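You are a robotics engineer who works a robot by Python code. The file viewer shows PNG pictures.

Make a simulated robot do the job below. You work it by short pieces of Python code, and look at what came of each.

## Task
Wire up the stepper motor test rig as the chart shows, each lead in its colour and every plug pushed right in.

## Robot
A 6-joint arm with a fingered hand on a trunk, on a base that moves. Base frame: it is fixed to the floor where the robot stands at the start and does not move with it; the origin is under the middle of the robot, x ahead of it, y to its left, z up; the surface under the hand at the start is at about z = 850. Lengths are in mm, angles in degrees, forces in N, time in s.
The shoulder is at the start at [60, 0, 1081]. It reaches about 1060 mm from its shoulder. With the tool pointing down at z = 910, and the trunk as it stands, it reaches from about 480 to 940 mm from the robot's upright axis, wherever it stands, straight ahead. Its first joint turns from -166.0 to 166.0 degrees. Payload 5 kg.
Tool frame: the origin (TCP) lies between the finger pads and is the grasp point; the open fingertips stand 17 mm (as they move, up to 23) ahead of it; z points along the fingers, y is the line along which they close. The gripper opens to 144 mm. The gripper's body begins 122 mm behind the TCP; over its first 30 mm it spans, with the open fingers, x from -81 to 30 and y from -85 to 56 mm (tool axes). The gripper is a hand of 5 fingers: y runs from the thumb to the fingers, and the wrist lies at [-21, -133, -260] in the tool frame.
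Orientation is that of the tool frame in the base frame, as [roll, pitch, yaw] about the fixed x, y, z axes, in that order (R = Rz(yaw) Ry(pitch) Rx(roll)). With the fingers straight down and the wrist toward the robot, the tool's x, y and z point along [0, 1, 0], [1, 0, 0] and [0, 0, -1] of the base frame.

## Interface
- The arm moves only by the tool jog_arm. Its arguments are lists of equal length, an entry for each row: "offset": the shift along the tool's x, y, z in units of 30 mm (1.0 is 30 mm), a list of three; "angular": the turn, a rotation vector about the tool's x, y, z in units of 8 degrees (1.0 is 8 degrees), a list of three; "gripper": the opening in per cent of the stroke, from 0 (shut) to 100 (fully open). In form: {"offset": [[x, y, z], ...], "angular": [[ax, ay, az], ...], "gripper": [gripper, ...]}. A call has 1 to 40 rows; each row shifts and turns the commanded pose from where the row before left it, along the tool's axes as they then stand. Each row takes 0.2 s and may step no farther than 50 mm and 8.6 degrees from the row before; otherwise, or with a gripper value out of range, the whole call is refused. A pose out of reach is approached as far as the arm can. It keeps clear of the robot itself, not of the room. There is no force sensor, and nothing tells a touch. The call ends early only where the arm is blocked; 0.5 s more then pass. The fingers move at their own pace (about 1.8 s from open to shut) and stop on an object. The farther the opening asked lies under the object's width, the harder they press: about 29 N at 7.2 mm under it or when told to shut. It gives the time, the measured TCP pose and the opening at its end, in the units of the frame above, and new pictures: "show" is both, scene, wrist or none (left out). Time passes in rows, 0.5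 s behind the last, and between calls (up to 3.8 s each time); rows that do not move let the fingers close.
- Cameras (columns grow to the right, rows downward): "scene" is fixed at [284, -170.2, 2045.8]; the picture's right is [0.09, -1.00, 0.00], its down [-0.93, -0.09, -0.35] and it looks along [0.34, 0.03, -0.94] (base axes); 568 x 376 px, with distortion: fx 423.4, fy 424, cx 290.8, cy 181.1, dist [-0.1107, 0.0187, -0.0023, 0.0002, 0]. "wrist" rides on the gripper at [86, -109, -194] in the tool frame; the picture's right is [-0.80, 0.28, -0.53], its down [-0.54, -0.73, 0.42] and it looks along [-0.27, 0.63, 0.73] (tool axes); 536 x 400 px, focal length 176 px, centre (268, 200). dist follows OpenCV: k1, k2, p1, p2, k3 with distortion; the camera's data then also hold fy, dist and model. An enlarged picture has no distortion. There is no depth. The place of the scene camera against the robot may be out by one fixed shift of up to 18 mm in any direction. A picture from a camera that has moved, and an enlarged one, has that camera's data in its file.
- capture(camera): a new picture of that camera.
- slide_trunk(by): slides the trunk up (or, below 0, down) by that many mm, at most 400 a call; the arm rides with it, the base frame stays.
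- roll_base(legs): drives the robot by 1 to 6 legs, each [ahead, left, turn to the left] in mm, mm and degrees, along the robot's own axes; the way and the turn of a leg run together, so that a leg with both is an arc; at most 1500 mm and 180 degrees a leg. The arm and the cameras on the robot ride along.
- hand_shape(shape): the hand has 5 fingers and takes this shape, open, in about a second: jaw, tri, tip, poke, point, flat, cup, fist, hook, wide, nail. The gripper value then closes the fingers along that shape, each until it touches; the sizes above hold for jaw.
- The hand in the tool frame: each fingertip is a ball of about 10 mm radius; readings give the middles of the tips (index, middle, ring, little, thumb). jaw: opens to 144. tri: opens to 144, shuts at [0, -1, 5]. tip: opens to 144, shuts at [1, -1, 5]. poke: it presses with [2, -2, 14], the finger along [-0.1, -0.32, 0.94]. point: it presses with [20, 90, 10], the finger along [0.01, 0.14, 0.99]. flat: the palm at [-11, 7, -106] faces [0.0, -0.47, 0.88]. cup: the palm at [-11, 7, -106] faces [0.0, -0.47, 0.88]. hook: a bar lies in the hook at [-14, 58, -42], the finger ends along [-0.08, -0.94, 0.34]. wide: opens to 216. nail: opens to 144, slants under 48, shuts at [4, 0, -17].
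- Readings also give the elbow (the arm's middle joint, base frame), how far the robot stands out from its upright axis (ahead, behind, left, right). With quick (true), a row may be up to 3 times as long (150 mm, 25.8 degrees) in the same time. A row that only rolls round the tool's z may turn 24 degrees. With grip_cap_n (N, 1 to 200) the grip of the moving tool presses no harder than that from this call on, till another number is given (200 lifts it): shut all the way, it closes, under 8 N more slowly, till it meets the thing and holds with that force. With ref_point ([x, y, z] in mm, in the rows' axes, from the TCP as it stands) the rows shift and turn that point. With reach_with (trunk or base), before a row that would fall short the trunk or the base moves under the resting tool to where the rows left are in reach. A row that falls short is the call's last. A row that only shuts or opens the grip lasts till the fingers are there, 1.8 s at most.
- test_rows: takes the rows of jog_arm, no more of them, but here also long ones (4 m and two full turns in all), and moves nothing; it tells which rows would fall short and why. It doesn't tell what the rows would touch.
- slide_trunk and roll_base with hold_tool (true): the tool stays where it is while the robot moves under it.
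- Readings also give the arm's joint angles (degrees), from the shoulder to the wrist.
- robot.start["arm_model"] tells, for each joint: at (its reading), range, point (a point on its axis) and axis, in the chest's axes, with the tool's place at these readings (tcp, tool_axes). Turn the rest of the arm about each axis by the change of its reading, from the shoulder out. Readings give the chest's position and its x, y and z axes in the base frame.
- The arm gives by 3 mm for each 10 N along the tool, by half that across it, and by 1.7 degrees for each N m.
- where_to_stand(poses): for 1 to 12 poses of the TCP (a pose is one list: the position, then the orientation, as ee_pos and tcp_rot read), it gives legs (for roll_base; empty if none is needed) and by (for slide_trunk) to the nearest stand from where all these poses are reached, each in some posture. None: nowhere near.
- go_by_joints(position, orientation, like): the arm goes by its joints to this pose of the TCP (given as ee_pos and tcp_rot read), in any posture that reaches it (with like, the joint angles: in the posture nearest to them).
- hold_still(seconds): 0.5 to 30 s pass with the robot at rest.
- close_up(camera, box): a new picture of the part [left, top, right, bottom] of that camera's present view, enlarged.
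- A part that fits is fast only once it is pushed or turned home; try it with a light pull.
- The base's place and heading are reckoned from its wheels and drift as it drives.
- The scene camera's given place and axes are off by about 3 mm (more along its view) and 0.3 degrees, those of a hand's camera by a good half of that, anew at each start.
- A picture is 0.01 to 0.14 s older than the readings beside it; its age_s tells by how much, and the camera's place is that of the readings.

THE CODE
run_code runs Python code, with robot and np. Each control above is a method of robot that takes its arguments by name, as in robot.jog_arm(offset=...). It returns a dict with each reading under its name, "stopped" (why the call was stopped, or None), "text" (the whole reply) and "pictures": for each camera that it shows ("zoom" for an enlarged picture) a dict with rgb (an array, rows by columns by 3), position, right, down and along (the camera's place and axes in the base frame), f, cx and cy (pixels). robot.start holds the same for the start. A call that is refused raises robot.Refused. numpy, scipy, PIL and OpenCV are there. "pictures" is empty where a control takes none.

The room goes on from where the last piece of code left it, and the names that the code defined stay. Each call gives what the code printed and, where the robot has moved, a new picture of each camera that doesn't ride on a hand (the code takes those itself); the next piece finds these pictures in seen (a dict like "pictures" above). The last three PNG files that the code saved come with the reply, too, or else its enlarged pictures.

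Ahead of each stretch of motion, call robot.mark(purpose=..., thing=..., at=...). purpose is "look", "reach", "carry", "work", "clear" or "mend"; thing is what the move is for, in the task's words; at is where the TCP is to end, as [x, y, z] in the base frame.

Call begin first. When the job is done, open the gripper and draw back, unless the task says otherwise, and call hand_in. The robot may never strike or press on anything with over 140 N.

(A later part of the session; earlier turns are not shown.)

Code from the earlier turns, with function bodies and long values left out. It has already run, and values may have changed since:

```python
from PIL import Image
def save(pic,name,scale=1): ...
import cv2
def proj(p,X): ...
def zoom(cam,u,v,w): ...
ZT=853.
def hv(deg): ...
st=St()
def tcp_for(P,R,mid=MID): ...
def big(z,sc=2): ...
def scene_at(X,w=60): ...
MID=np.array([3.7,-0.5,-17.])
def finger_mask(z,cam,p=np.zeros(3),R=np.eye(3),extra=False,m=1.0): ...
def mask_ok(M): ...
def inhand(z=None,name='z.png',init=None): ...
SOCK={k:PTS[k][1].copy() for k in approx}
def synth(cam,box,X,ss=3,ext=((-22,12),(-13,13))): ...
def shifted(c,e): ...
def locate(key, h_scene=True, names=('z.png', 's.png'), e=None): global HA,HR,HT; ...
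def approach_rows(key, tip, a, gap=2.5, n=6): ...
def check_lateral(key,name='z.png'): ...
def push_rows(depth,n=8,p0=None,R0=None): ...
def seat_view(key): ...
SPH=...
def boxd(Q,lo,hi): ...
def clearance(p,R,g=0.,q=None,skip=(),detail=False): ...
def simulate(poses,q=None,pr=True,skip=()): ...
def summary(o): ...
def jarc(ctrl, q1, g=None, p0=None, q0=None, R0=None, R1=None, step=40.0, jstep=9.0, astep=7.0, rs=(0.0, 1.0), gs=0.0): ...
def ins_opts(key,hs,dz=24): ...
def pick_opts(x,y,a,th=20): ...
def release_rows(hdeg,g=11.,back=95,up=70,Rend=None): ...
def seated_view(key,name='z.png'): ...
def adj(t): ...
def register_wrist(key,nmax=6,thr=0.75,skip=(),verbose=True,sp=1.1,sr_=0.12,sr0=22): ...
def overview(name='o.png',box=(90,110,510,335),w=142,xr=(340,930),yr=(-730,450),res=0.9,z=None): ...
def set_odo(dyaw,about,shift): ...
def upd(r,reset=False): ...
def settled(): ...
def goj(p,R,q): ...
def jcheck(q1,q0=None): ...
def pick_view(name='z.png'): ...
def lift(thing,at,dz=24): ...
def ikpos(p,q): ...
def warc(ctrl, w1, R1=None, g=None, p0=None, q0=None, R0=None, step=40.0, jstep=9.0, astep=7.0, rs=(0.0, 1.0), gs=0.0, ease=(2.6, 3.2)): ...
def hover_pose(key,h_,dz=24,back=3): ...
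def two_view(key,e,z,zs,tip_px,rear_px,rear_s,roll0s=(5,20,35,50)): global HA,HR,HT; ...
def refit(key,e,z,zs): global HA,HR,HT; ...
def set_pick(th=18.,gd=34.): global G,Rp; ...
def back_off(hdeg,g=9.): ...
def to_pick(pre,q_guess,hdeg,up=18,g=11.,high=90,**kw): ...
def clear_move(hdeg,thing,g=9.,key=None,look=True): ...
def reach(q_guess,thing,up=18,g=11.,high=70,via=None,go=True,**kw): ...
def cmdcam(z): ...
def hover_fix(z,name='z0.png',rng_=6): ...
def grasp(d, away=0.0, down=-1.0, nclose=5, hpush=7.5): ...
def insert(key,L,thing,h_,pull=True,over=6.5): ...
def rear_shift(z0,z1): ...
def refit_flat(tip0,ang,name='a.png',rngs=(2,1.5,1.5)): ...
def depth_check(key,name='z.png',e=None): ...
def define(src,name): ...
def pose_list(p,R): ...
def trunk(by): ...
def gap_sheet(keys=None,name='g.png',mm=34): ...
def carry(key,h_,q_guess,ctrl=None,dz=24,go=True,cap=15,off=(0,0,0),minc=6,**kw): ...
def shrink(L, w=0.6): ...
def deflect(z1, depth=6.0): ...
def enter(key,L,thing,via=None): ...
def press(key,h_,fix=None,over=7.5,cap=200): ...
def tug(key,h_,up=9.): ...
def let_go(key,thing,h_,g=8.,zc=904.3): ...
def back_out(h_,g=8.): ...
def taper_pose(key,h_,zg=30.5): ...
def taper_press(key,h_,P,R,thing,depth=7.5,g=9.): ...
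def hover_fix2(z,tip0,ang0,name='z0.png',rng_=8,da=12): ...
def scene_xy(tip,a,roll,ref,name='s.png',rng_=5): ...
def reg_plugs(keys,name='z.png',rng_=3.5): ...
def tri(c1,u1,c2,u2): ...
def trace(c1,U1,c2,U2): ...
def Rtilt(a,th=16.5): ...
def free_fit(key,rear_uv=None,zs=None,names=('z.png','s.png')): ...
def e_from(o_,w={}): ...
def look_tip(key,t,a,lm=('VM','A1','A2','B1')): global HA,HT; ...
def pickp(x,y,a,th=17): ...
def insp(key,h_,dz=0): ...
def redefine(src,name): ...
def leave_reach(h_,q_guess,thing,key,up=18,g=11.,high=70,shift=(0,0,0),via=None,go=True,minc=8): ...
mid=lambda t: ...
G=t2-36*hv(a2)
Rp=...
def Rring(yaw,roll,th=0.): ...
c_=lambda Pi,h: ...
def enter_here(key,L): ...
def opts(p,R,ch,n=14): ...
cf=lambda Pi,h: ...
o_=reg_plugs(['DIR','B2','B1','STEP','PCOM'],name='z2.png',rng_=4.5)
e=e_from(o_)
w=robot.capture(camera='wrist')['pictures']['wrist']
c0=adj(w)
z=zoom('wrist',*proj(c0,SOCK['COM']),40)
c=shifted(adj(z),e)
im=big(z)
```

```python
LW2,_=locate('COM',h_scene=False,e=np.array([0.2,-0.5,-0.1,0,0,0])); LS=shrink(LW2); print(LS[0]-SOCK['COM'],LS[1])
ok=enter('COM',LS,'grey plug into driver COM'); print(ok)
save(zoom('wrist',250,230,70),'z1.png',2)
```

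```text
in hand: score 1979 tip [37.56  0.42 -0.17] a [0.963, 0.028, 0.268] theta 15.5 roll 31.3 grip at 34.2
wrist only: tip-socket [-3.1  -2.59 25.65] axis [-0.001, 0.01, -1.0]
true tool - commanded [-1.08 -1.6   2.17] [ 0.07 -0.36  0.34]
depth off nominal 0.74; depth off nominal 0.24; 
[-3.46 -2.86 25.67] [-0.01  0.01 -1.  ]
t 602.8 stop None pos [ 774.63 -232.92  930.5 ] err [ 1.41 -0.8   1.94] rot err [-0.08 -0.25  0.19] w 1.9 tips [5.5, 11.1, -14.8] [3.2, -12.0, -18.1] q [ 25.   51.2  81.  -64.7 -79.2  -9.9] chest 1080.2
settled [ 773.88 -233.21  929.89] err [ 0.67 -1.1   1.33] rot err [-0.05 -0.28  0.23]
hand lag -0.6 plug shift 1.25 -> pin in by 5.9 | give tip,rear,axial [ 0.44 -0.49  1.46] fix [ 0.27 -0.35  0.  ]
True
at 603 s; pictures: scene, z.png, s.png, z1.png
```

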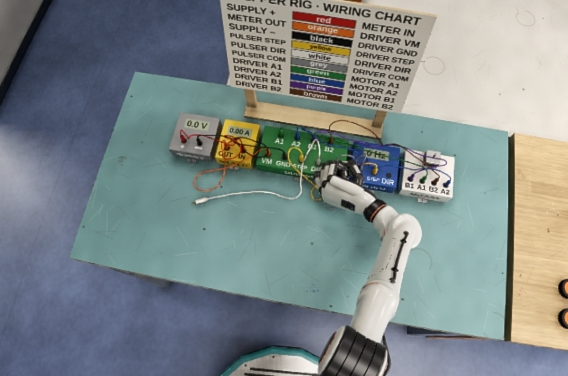

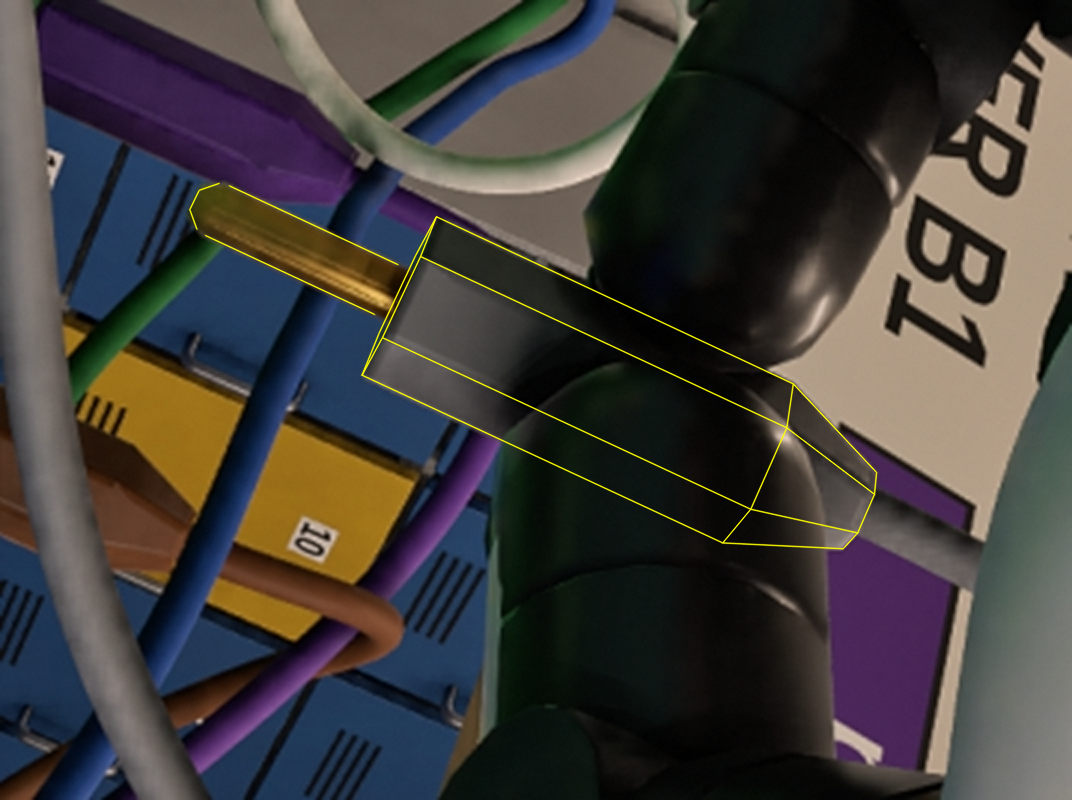

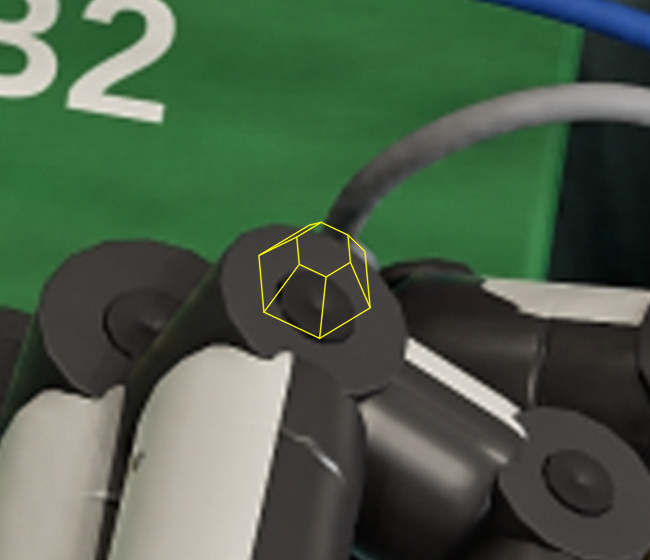

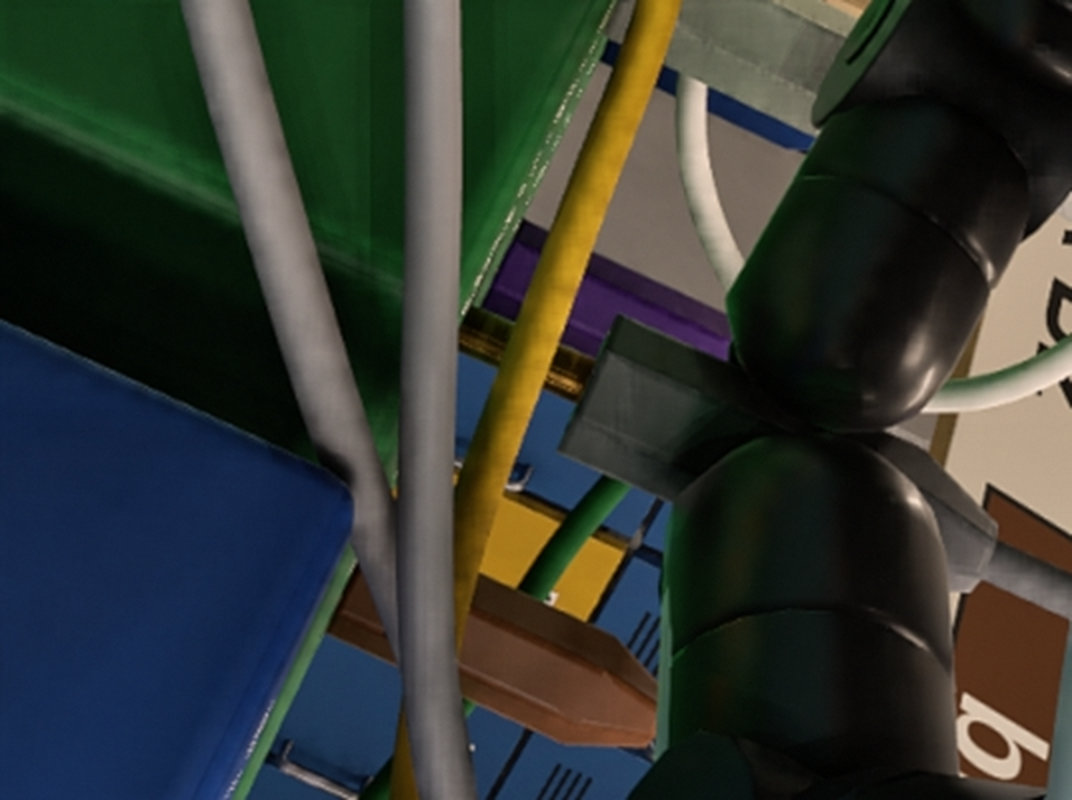

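```python
press('COM',9); tug('COM',9,up=10)
```

```text
t 604.3 stop None pos [ 773.03 -233.73  917.8 ] err [ 0.26 -1.14  6.24] rot err [-0.06 -0.34 -0.01] w 0.3 tips [5.4, 12.5, -14.4] [2.1, -12.2, -17.9] q [ 25.   52.8  80.3 -64.3 -79.3 -10.6] chest 1080.9
camera height corrected by 1.3
camera [ 587.07 -372.83  891.56] px/mm at plug 14.3
t 605.6 stop None pos [ 771.43 -233.73  919.7 ] err [-1.73 -1.21 -1.86] rot err [-0.16 -0.16  0.1 ] w 0.3 tips [4.3, 10.7, -15.2] [3.6, -13.0, -16.9] q [ 25.   52.   81.  -64.4 -79.2 -10.6] chest 1080.5
camera height corrected by 0.75
camera [ 584.87 -373.04  894.5 ] px/mm at plug 14.2
at 606 s; pictures: scene, z2.png, z.png
```

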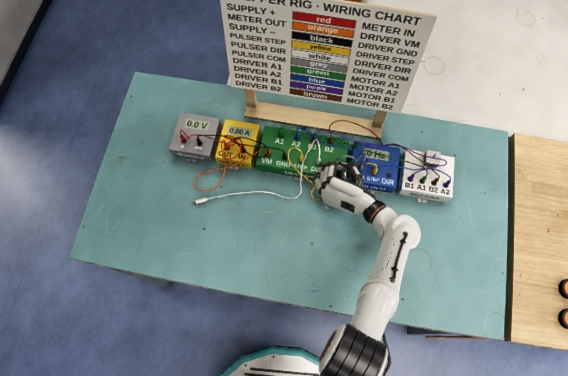

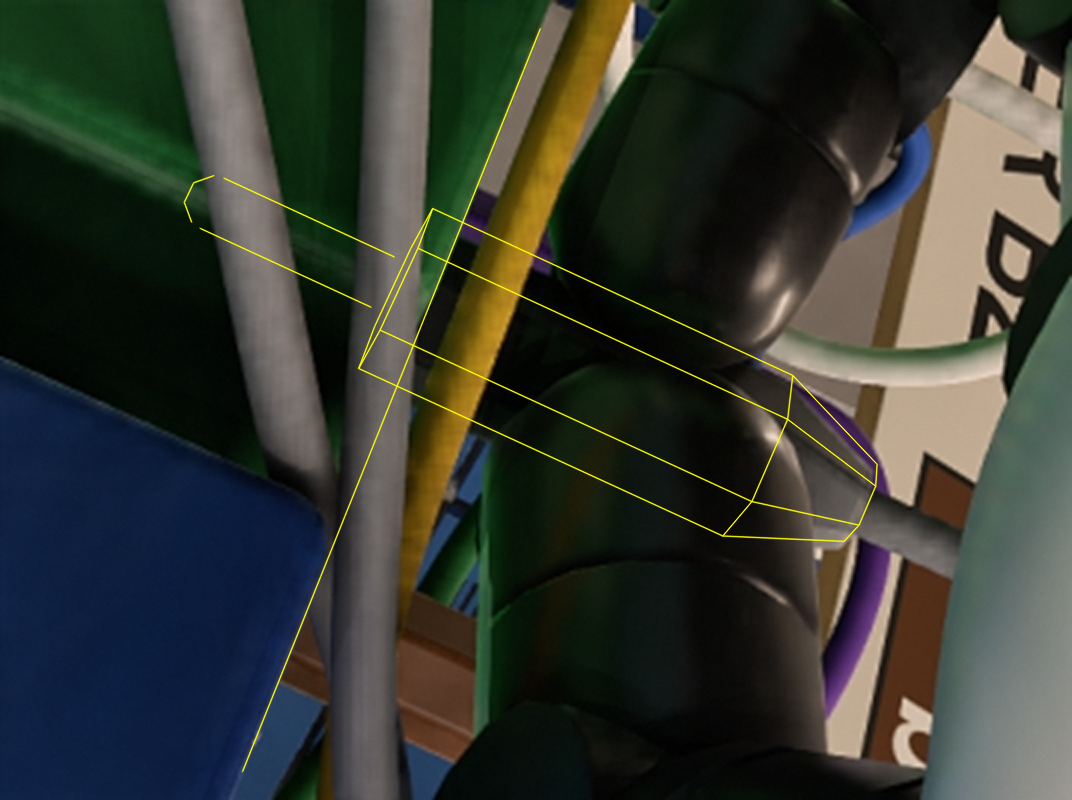

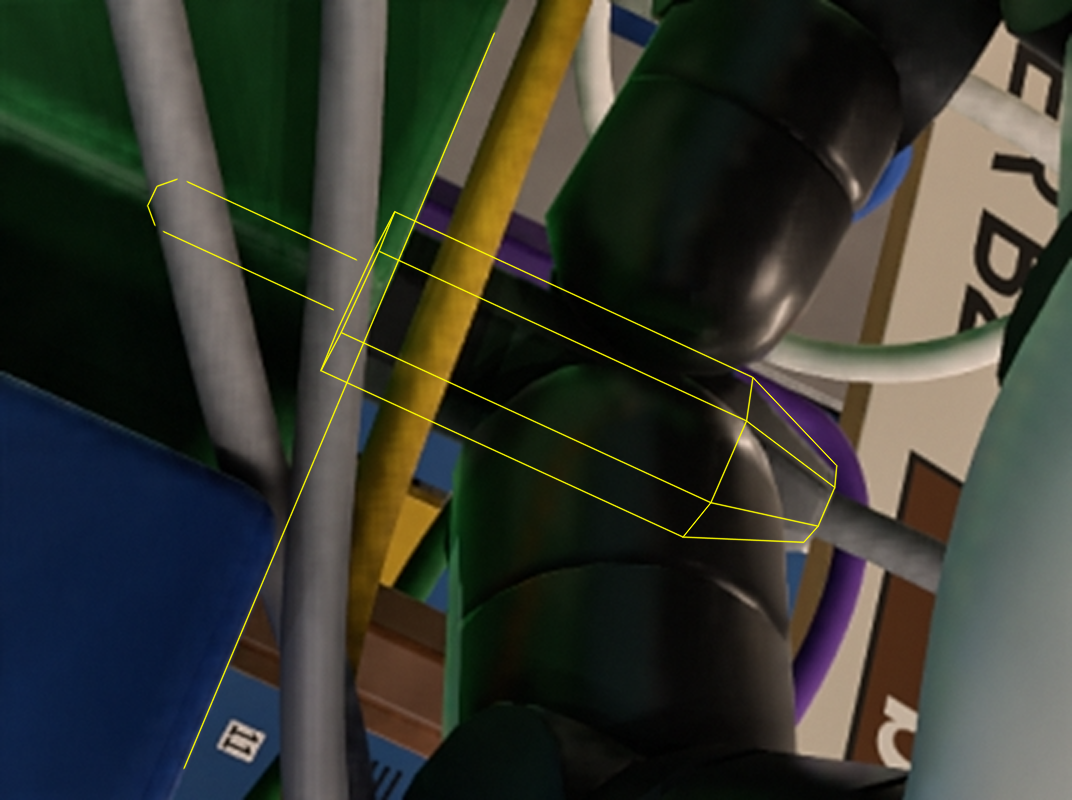

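```python
let_go('COM','grey plug in driver COM',9)
ftip,fang,froll=refit_flat((621.6,178.2),111.9,'a.png'); set_pick(th=17,gd=36.5); print(G,opts(tcp_for(G,Rp,MID),Rp,st.ch))
save(scene_at(SOCK['COM']+[0,-20,40],60),'s.png',2)
```

```text
t 607.2 stop None pos [ 772.43 -232.93  933.1 ] err [-0.74 -0.4   2.09] rot err [-0.21 -0.18  0.  ] w 11.7 tips [5.4, 16.3, -16.0] [3.1, -17.2, -17.7] q [ 25.   50.7  81.5 -64.9 -79.1  -9.8] chest 1080.1
camera z 905.0530607149326
tip [621.48 178.15 856.46] ang 112.0 roll 7.8
[635.13 144.3  862.16] [[-15, 40, 91, 50, 25, -56, 32], [-15, 40, 91, -118, -25, 137, 32]]
at 607 s; pictures: scene, g.png, a.png, s.png
```

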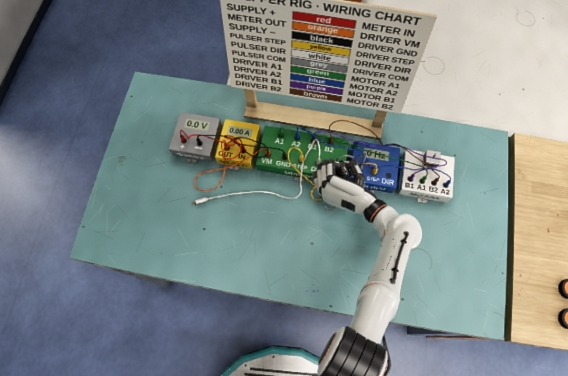

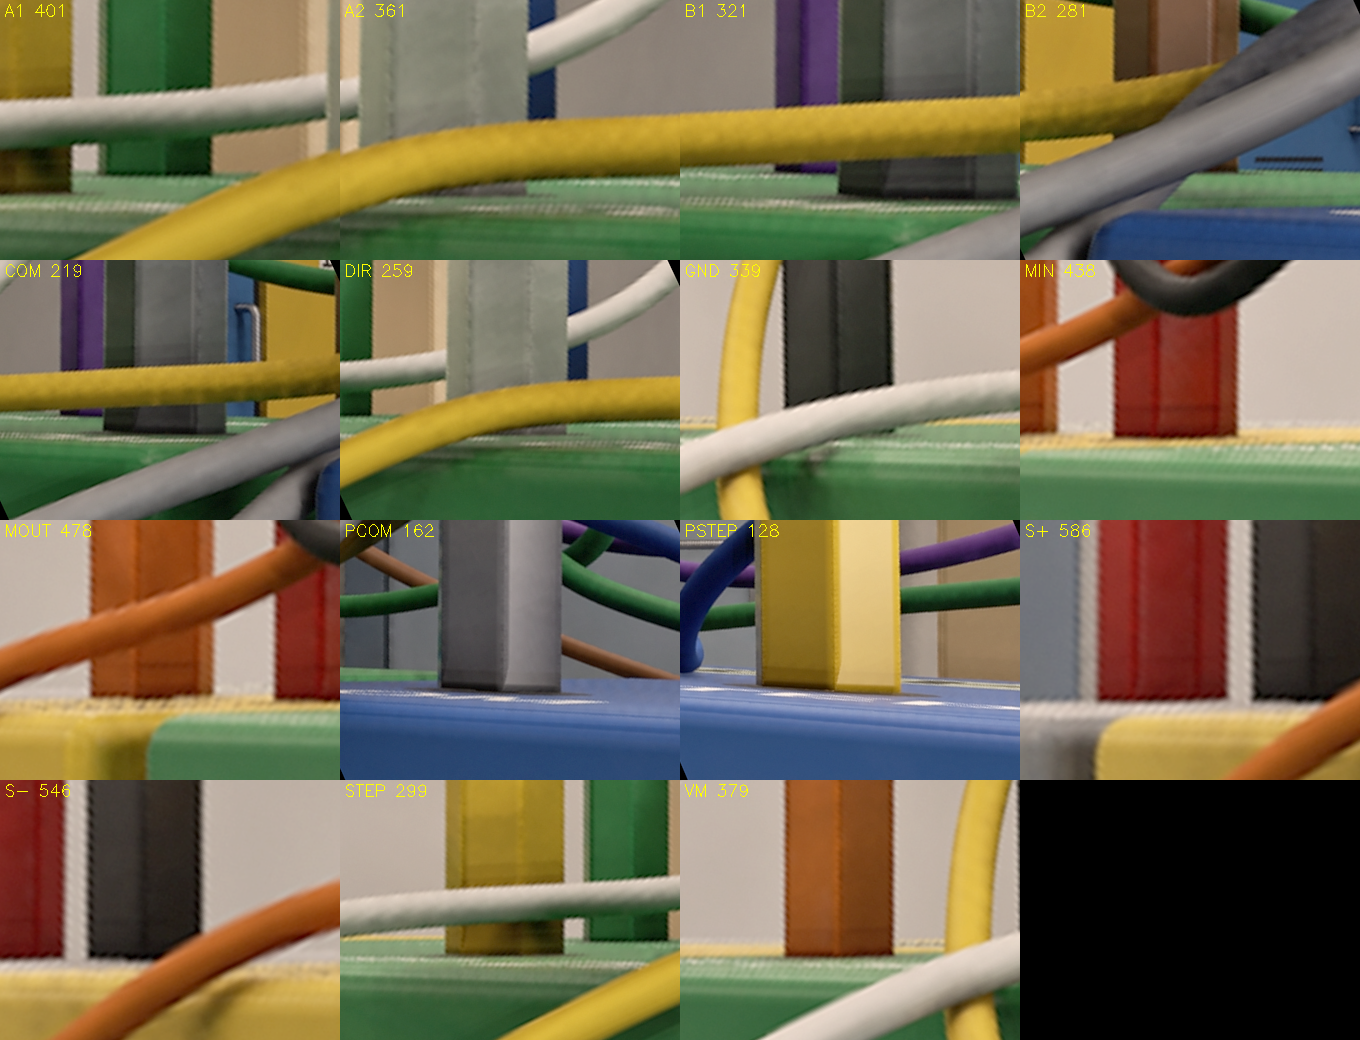

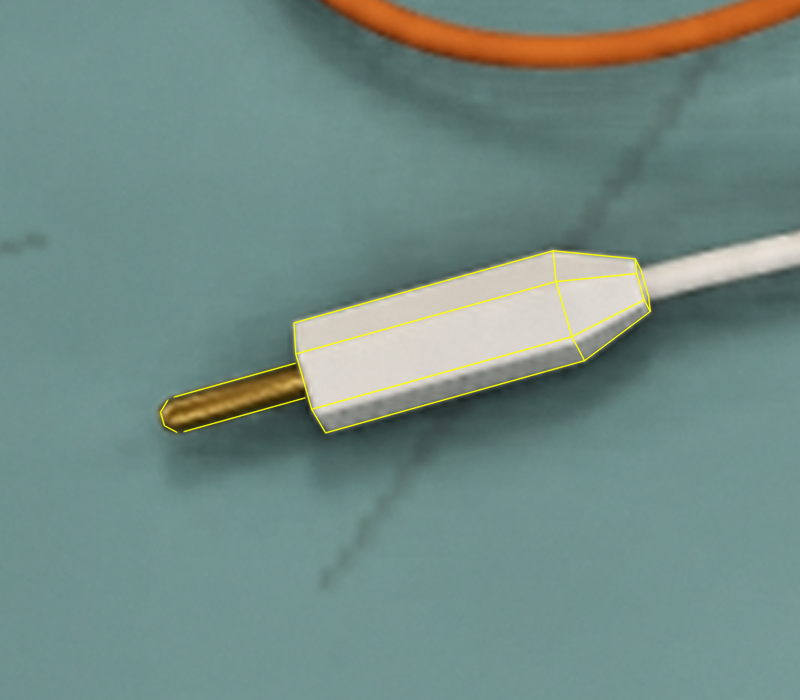

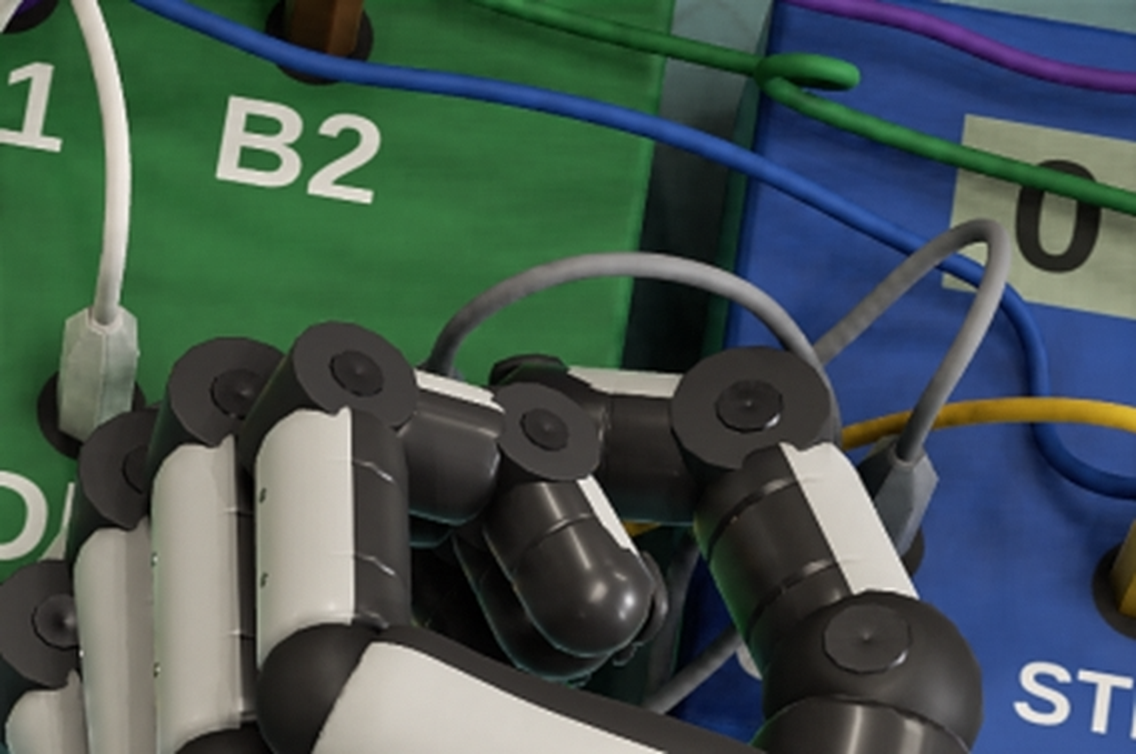

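```python
P=tcp_for(G,Rp,MID); S_=SPH[6:10]; X=P+S_[:,:3]@Rp.T; print('index spheres: side, bottom over bench',[(round(float((x-G)@Rp[:,1]),1),round(float(x[2]-r-ZT),1)) for x,r in zip(X,S_[:,3])])
if leave_reach(9,[-15,40,91,-118,-25,137],'white lead, second plug','COM',via=st.cp-hv(9)*130+[0,0,130],up=22,high=90):
    settled(); st.cp=st.p.copy(); z=pick_view(); t_,an_=hover_fix2(z,ftip,fang,rng_=6,da=4); print(t_-ftip,an_)
    ts=overview('o.png',box=(90,90,510,335),xr=(400,960),yr=(-650,480),res=0.8)
```

```text
index spheres: side, bottom over bench [(10.5, -0.0), (33.5, 8.4), (41.5, 22.3), (48.5, 35.3)]
{'ok': True, 'n': 25, 'maxstep': np.float64(8.3), 'travel': 169, 'sv': 35, 'clr': [(13, 'PCOM'), (24, 'PCOM'), (79, 'PCOM'), (107, 'DIR'), (120, 'DIR'), (132, 'boxes'), (138, 'boxes'), (137, 'bench'), (129, 'bench'), (118, 'bench'), (99, 'bench'), (55, 'bench'), (22, 'bench')], 'q': array([ -15.,   38.,   91., -122.,  -26.,  142.])}
t 612.6 stop None pos [634.04 143.84 868.8 ] err [-1.02 -1.97  1.98] rot err [-0.11 -0.25  0.06] w 14.7 tips [3.4, 17.7, -15.4] [2.2, -19.3, -17.3] q [ -13.6   37.1   91.8 -120.5  -26.3  140.5] chest 1081.6
settled [634.37 142.56 870.74] err [-0.69 -3.26  3.92] rot err [ 0.04 -0.3  -0.03]
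[-0.53  0.04  0.87] [621.65 177.64 856.46]
[ 0.17 -0.51  0.  ] 112.82479571541911
at 613 s; pictures: scene, z.png, z0.png, o.png
```

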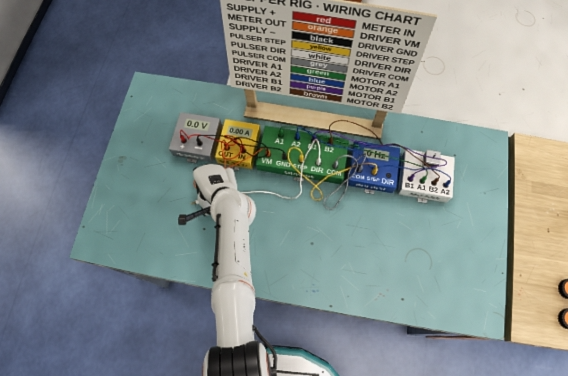

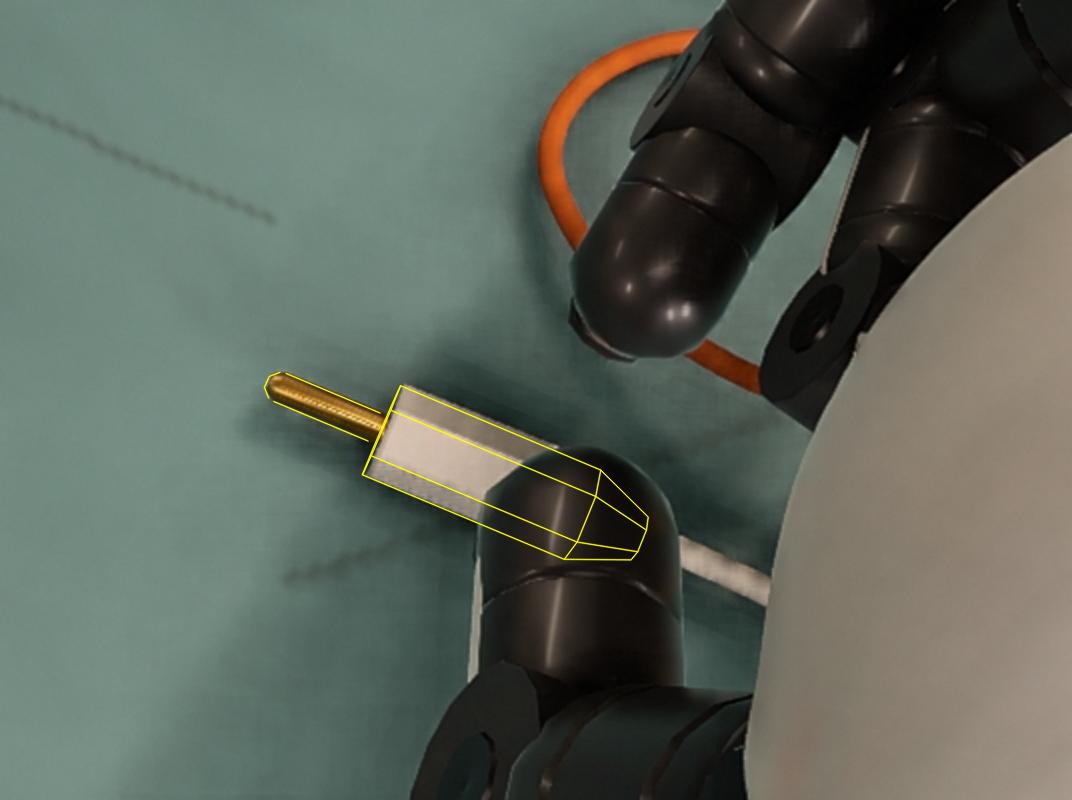

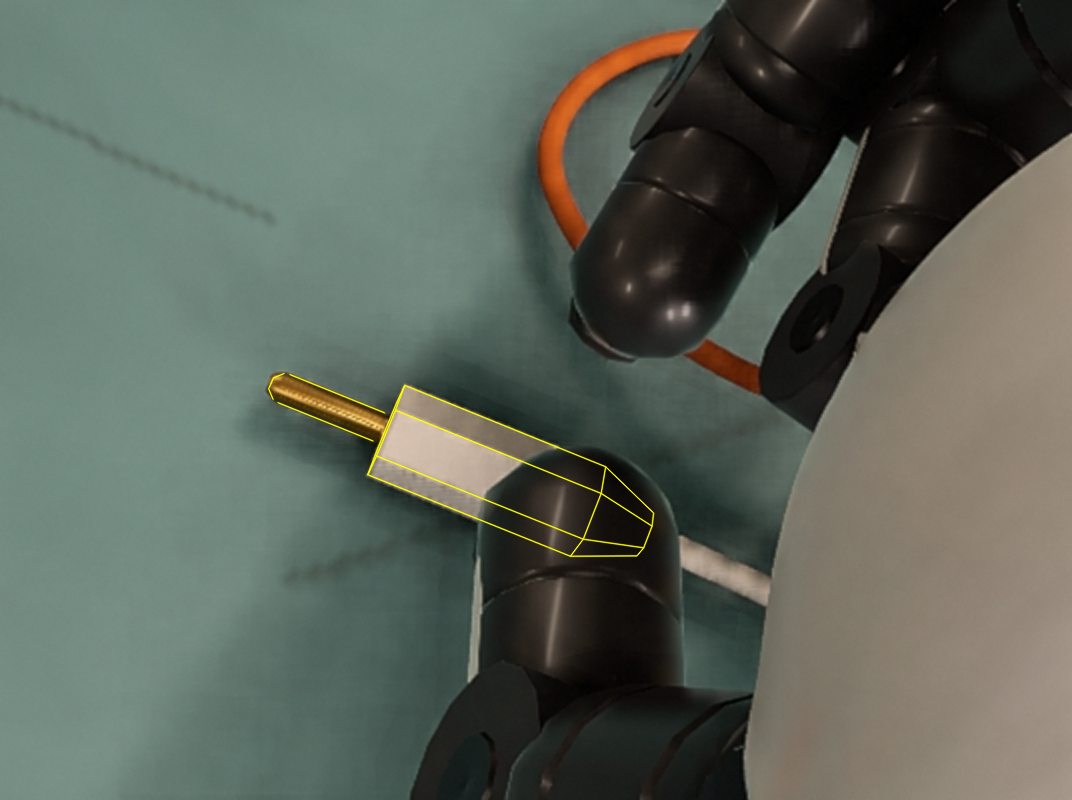

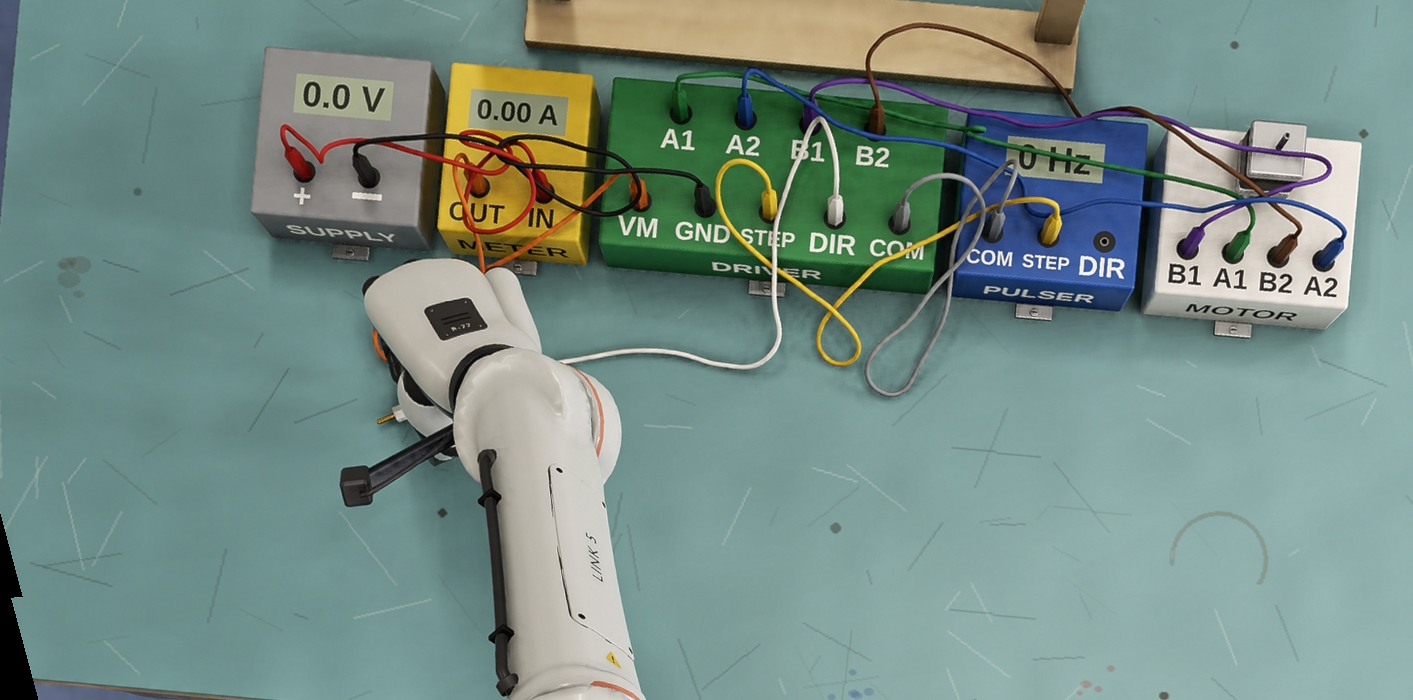

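```python
grasp(np.array([0.1,-0.2,0]),away=0,down=-0.9)
lift('white lead to pulser DIR',insp('PDIR',7)[0]); HT,HA,HR=inhand()
```

```text
t 615.3 stop None pos [636.73 146.75 843.5 ] err [ 1.58  1.13 -0.42] rot err [ 0.05 -0.39 -0.09] w 7.2 tips [5.6, 12.4, -16.0] [2.8, -13.3, -19.0] q [ -13.9   39.8   91.4 -116.2  -24.4  135.1] chest 1081.6
t 616.3 stop None pos [634.43 147.84 864.6 ] err [-0.73  2.23 -3.32] rot err [-0.02 -0.21  0.06] w 4.0 tips [5.1, 11.6, -16.3] [3.2, -14.2, -18.0] q [ -14.    37.8   91.4 -120.3  -25.8  140.3] chest 1081.6
in hand: score 1883 tip [36.99 -1.21 -0.08] a [0.961, -0.009, 0.275] theta 16.0 roll 32.6 grip at 33.7
at 616 s; pictures: scene, z1.png, z.png
```

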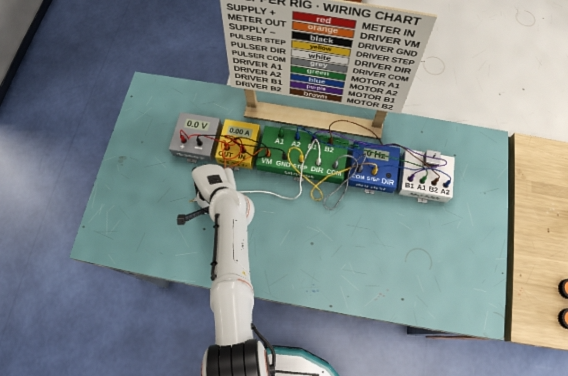

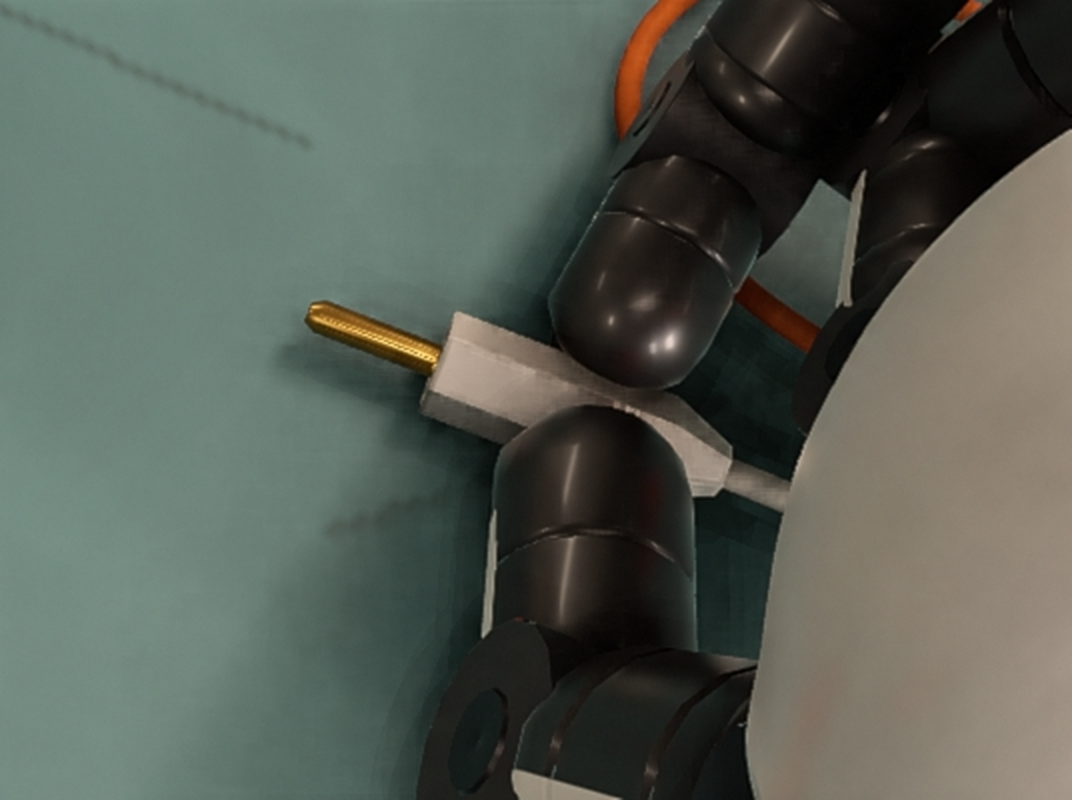

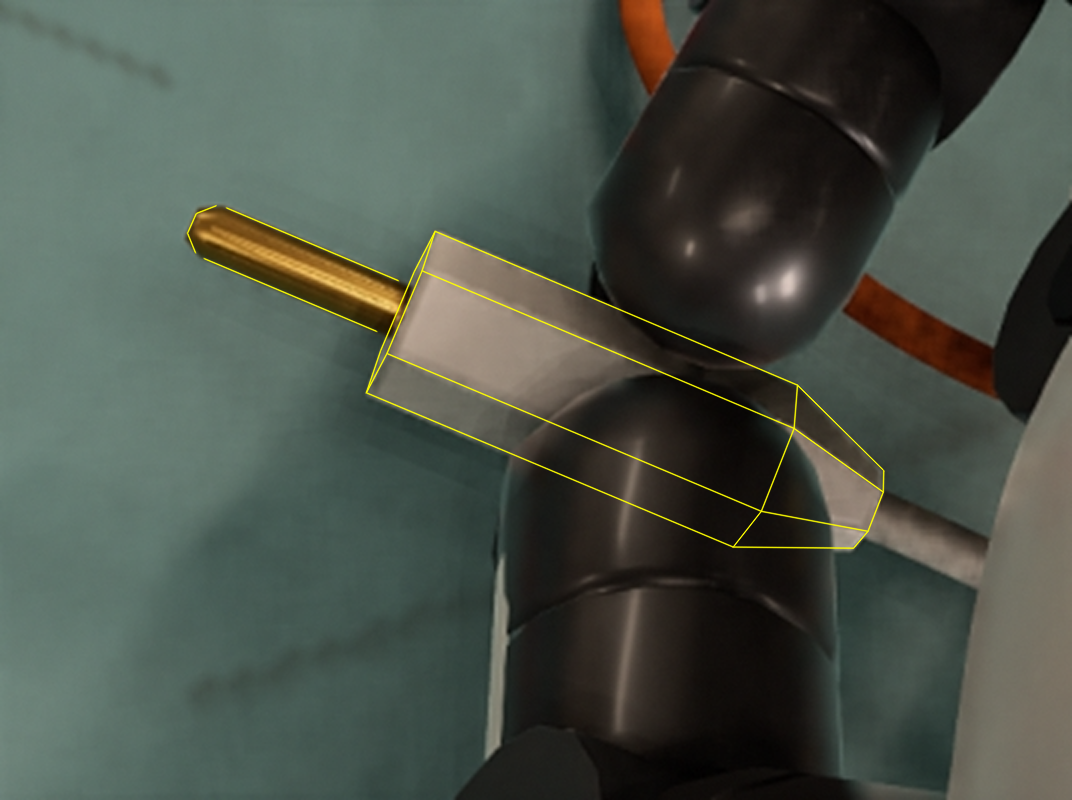

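```python
for h_ in (0,2,4,6,8,10):
    Pi,Ri=hover_pose('PDIR',h_,dz=-17,back=0); print(h_,{k:(float(v[0]),v[1]) for k,v in clearance(Pi,Ri,0,detail=True).items()},{k:(float(v[0]),v[1]) for k,v in clearance(Pi+[0,0,14],Ri,8,detail=True).items()})
cf=lambda Pi,h:[st.cp+[-10,-30,250],np.array([640,-130,1450.]),np.array([620,-400,1230.]),Pi-h*50+[0,0,70]]
carry('PDIR',5,[36,59,67,-68,-90,2],ctrl=cf,step=45,rs=(0.02,0.85),jstep=10.,dz=25,go=False)
o=simulate(st.ps,pr=False); print(max(x[0][2] for x in o),[(np.round(p[0]).astype(int).tolist(),round(np.linalg.norm(p[0]-SOCK['DIR']-[0,0,37]))) for p in st.ps[::2]])
```

```text
0 {'bench': (19.5, 24), 'boxes': (8.4, 1), 'PSTEP': (4.5, 7), 'mB1': (10.7, 1)} {'boxes': (22.3, 1), 'PSTEP': (2.9, 7), 'mB1': (6.5, 1)}
2 {'bench': (19.5, 24), 'boxes': (8.4, 1), 'PSTEP': (5.8, 7), 'mB1': (10.2, 1)} {'boxes': (22.3, 1), 'PSTEP': (4.3, 7), 'mB1': (6.0, 1)}
4 {'bench': (19.5, 24), 'boxes': (8.4, 1), 'PSTEP': (7.1, 7), 'mB1': (9.8, 1)} {'boxes': (22.3, 1), 'PSTEP': (5.8, 7), 'mB1': (5.5, 1)}
6 {'bench': (19.5, 24), 'boxes': (8.4, 1), 'PSTEP': (8.3, 7), 'mB1': (9.5, 1)} {'boxes': (22.3, 1), 'PSTEP': (7.2, 7), 'mB1': (5.2, 1)}
8 {'bench': (19.5, 24), 'boxes': (8.4, 1), 'PSTEP': (9.6, 7), 'mB1': (9.3, 1)} {'boxes': (22.3, 1), 'PSTEP': (8.6, 7), 'mB1': (5.1, 1)}
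10 {'bench': (19.5, 24), 'boxes': (8.4, 1), 'PSTEP': (10.9, 7), 'mB1': (9.2, 1)} {'boxes': (22.3, 1), 'PSTEP': (10.0, 7), 'mB1': (5.1, 1)}
seated: {'bench': (np.float64(19.5), 24), 'boxes': (np.float64(8.3), 1), 'PSTEP': (np.float64(6.3), 7), 'mB1': (np.float64(4.7), 1)} [ 36.  60.  66. -68. -88.   1.]
{'ok': True, 'n': 26, 'maxstep': np.float64(8.6), 'travel': 163, 'sv': 35, 'clr': [(39, 'bench'), (110, 'bench'), (177, 'MOUT'), (223, 'MIN'), (263, 'VM'), (290, 'GND'), (311, 'STEP'), (319, 'COM'), (298, 'PCOM'), (247, 'PSTEP'), (175, 'PSTEP'), (95, 'mB1'), (32, 'mB1')], 'q': array([ 36.,  56.,  67., -69., -89.,   5.])}
NOT RUN
98.44006523215208 [([635, 143, 884], 359), ([633, 125, 957], 340), ([632, 93, 1034], 324), ([632, 55, 1097], 318), ([632, 12, 1148], 318), ([633, -38, 1189], 321), ([635, -96, 1221], 324), ([640, -167, 1235], 323), ([650, -249, 1220], 312), ([665, -317, 1173], 287), ([687, -364, 1106], 257), ([717, -389, 1031], 228), ([748, -393, 973], 210)]
at 616 s; pictures: none, as the robot has not moved
```

```python
if carry('PDIR',9,[36,59,67,-68,-90,2],ctrl=cf,step=45,rs=(0.02,0.85),jstep=10.,dz=26):
    LW,LB=locate('PDIR')
    ts=overview('o.png',box=(90,90,510,335),xr=(400,960),yr=(-650,480),res=0.8)
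    save(zoom('wrist',235,222,100),'z1.png',2)
```

```text
seated: {'bench': (np.float64(19.5), 24), 'boxes': (np.float64(8.3), 1), 'PSTEP': (np.float64(9.2), 7), 'mB1': (np.float64(4.4), 1)} [ 37.  63.  60. -69. -93.   6.]
{'ok': True, 'n': 26, 'maxstep': np.float64(8.2), 'travel': 160, 'sv': 35, 'clr': [(39, 'bench'), (110, 'bench'), (176, 'MIN'), (223, 'MIN'), (263, 'VM'), (291, 'GND'), (311, 'STEP'), (319, 'COM'), (298, 'PCOM'), (247, 'PSTEP'), (176, 'PSTEP'), (94, 'mB1'), (32, 'mB1')], 'q': array([ 37.,  59.,  61., -70., -94.,   9.])}
t 622.5 stop None pos [ 754.02 -391.29  960.8 ] err [-1.02  0.25 -1.85] rot err [ 0.27 -0.05 -0.23] w 2.6 tips [5.1, 11.6, -16.3] [3.2, -14.2, -18.0] q [ 37.7  59.1  61.8 -69.3 -93.7   8.7] chest 1081.0
register [('PDIR', 0.88)] e [-0.26  0.49  0.52 -0.02  0.02 -0.02] sd [0.98 0.8  0.48] max res 0.01
in hand: score 1942 tip [36.84  0.09  1.51] a [0.955, 0.016, 0.297] theta 17.3 roll 32.2 grip at 34.0
wrist only: tip-socket [-2.76  2.85 24.  ] axis [0.02, 0.031, -0.999]
scene: depth shift 2.4 score 196 median 65
both: tip-socket [-0.69  4.39 24.53] axis [0.024, 0.034, -0.999] tool [35.72  1.3   3.56]
true tool - commanded [-1.19  1.66 -1.7 ] [ 0.2  -0.07  0.01]
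at 623 s; pictures: scene, s.png, o.png, z1.png
```

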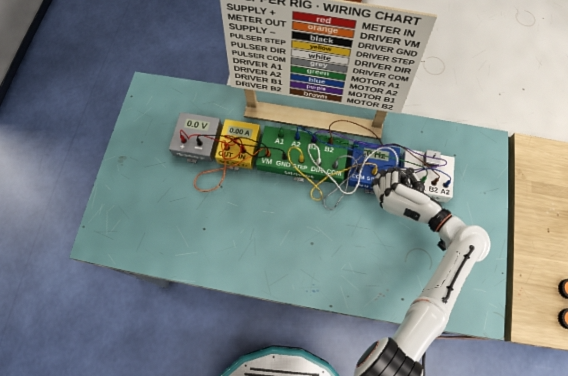

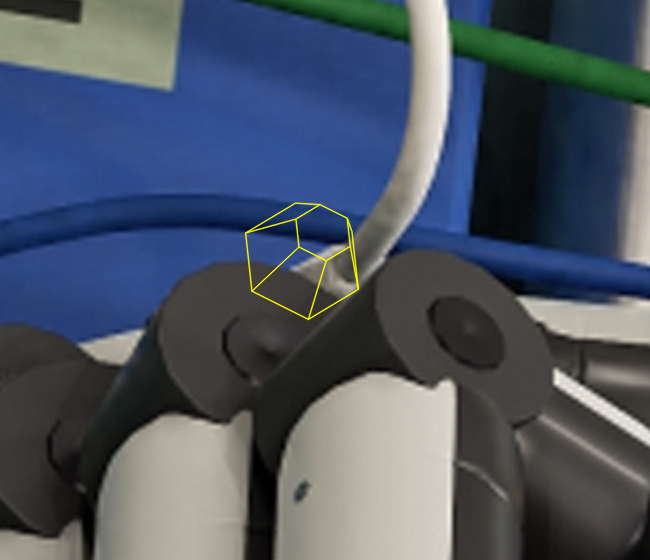

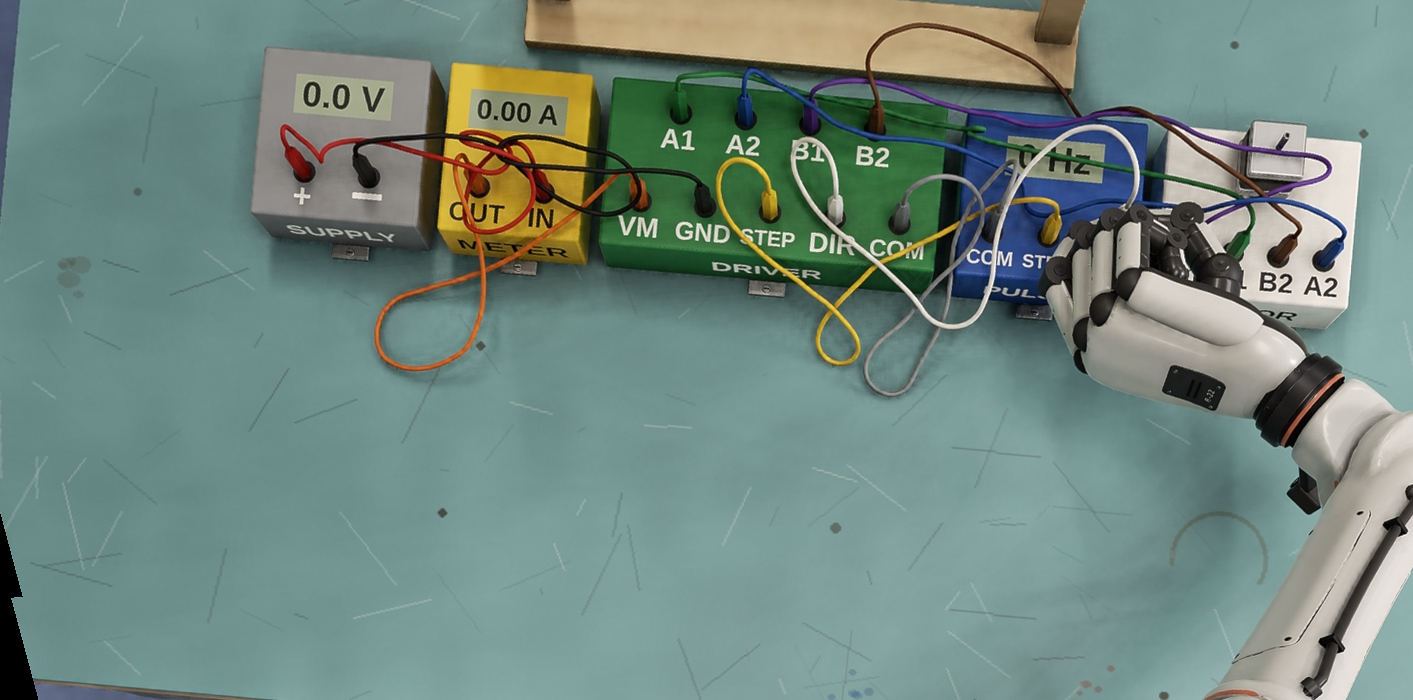

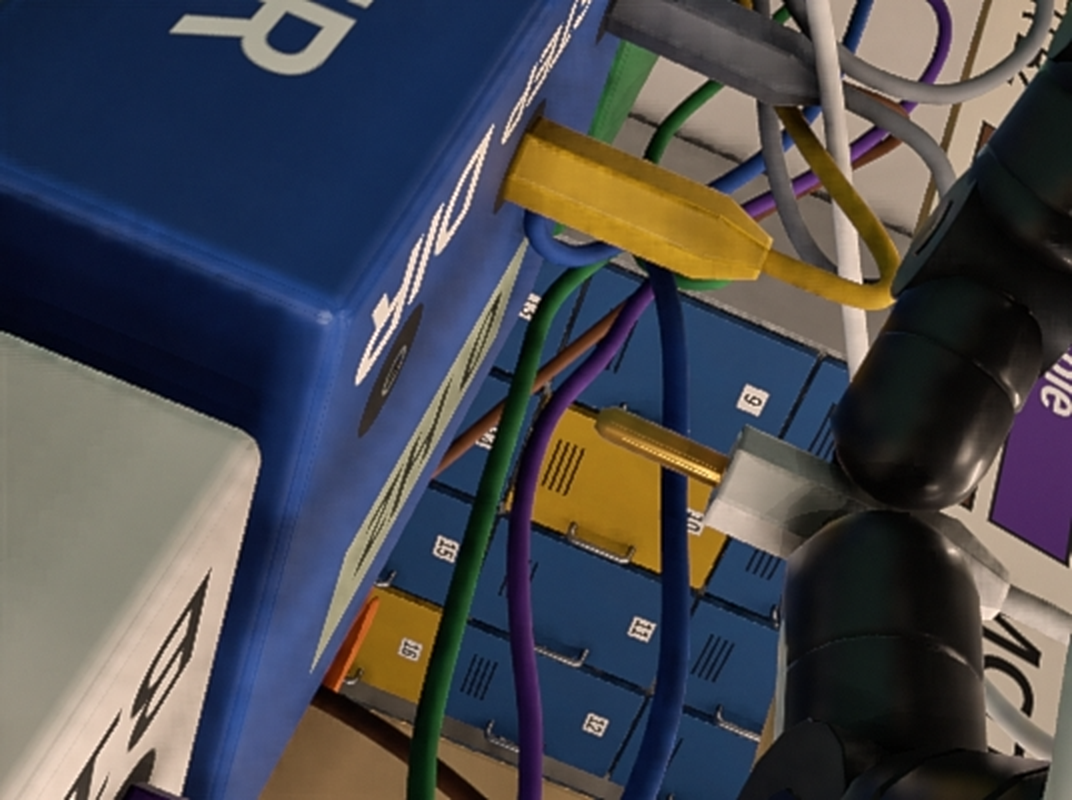

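```python
o_=reg_plugs(['PSTEP','PCOM','mB1','mA1','COM'],name='z2.png',rng_=4.5); e=e_from(o_); print(e)
LW2,_=locate('PDIR',h_scene=False,e=e); LS=shrink(LW2); print(LS[0]-SOCK['PDIR'],LS[1])
```

```text
PSTEP n [-0.69  0.72  0.  ] seen off: side -0.65 up -1.04 score 3910
PCOM n [-0.76  0.65  0.  ] seen off: side -0.99 up -1.15 score 2693
mB1 n [-0.37  0.93  0.  ] seen off: side 0.07 up -0.79 score 4455
mA1 n [-0.2   0.98  0.  ] seen off: side 0.72 up -0.72 score 3855
COM n [-0.83  0.56  0.  ] seen off: side -0.65 up -1.3 score 2277
[-1.69 -0.86  1.04  0.    0.    0.  ]
in hand: score 2007 tip [37.19 -0.49  0.44] a [0.952, 0.025, 0.305] theta 17.8 roll 33.4 grip at 34.0
wrist only: tip-socket [-5.16  0.68 24.38] axis [0.027, 0.041, -0.999]
true tool - commanded [-2.55  0.25 -1.27] [ 0.18 -0.05 -0.01]
depth off nominal 0.92; depth off nominal -0.75; 
[-5.59  0.34 24.4 ] [ 0.    0.02 -1.  ]
at 623 s; pictures: z.png, s.png
```

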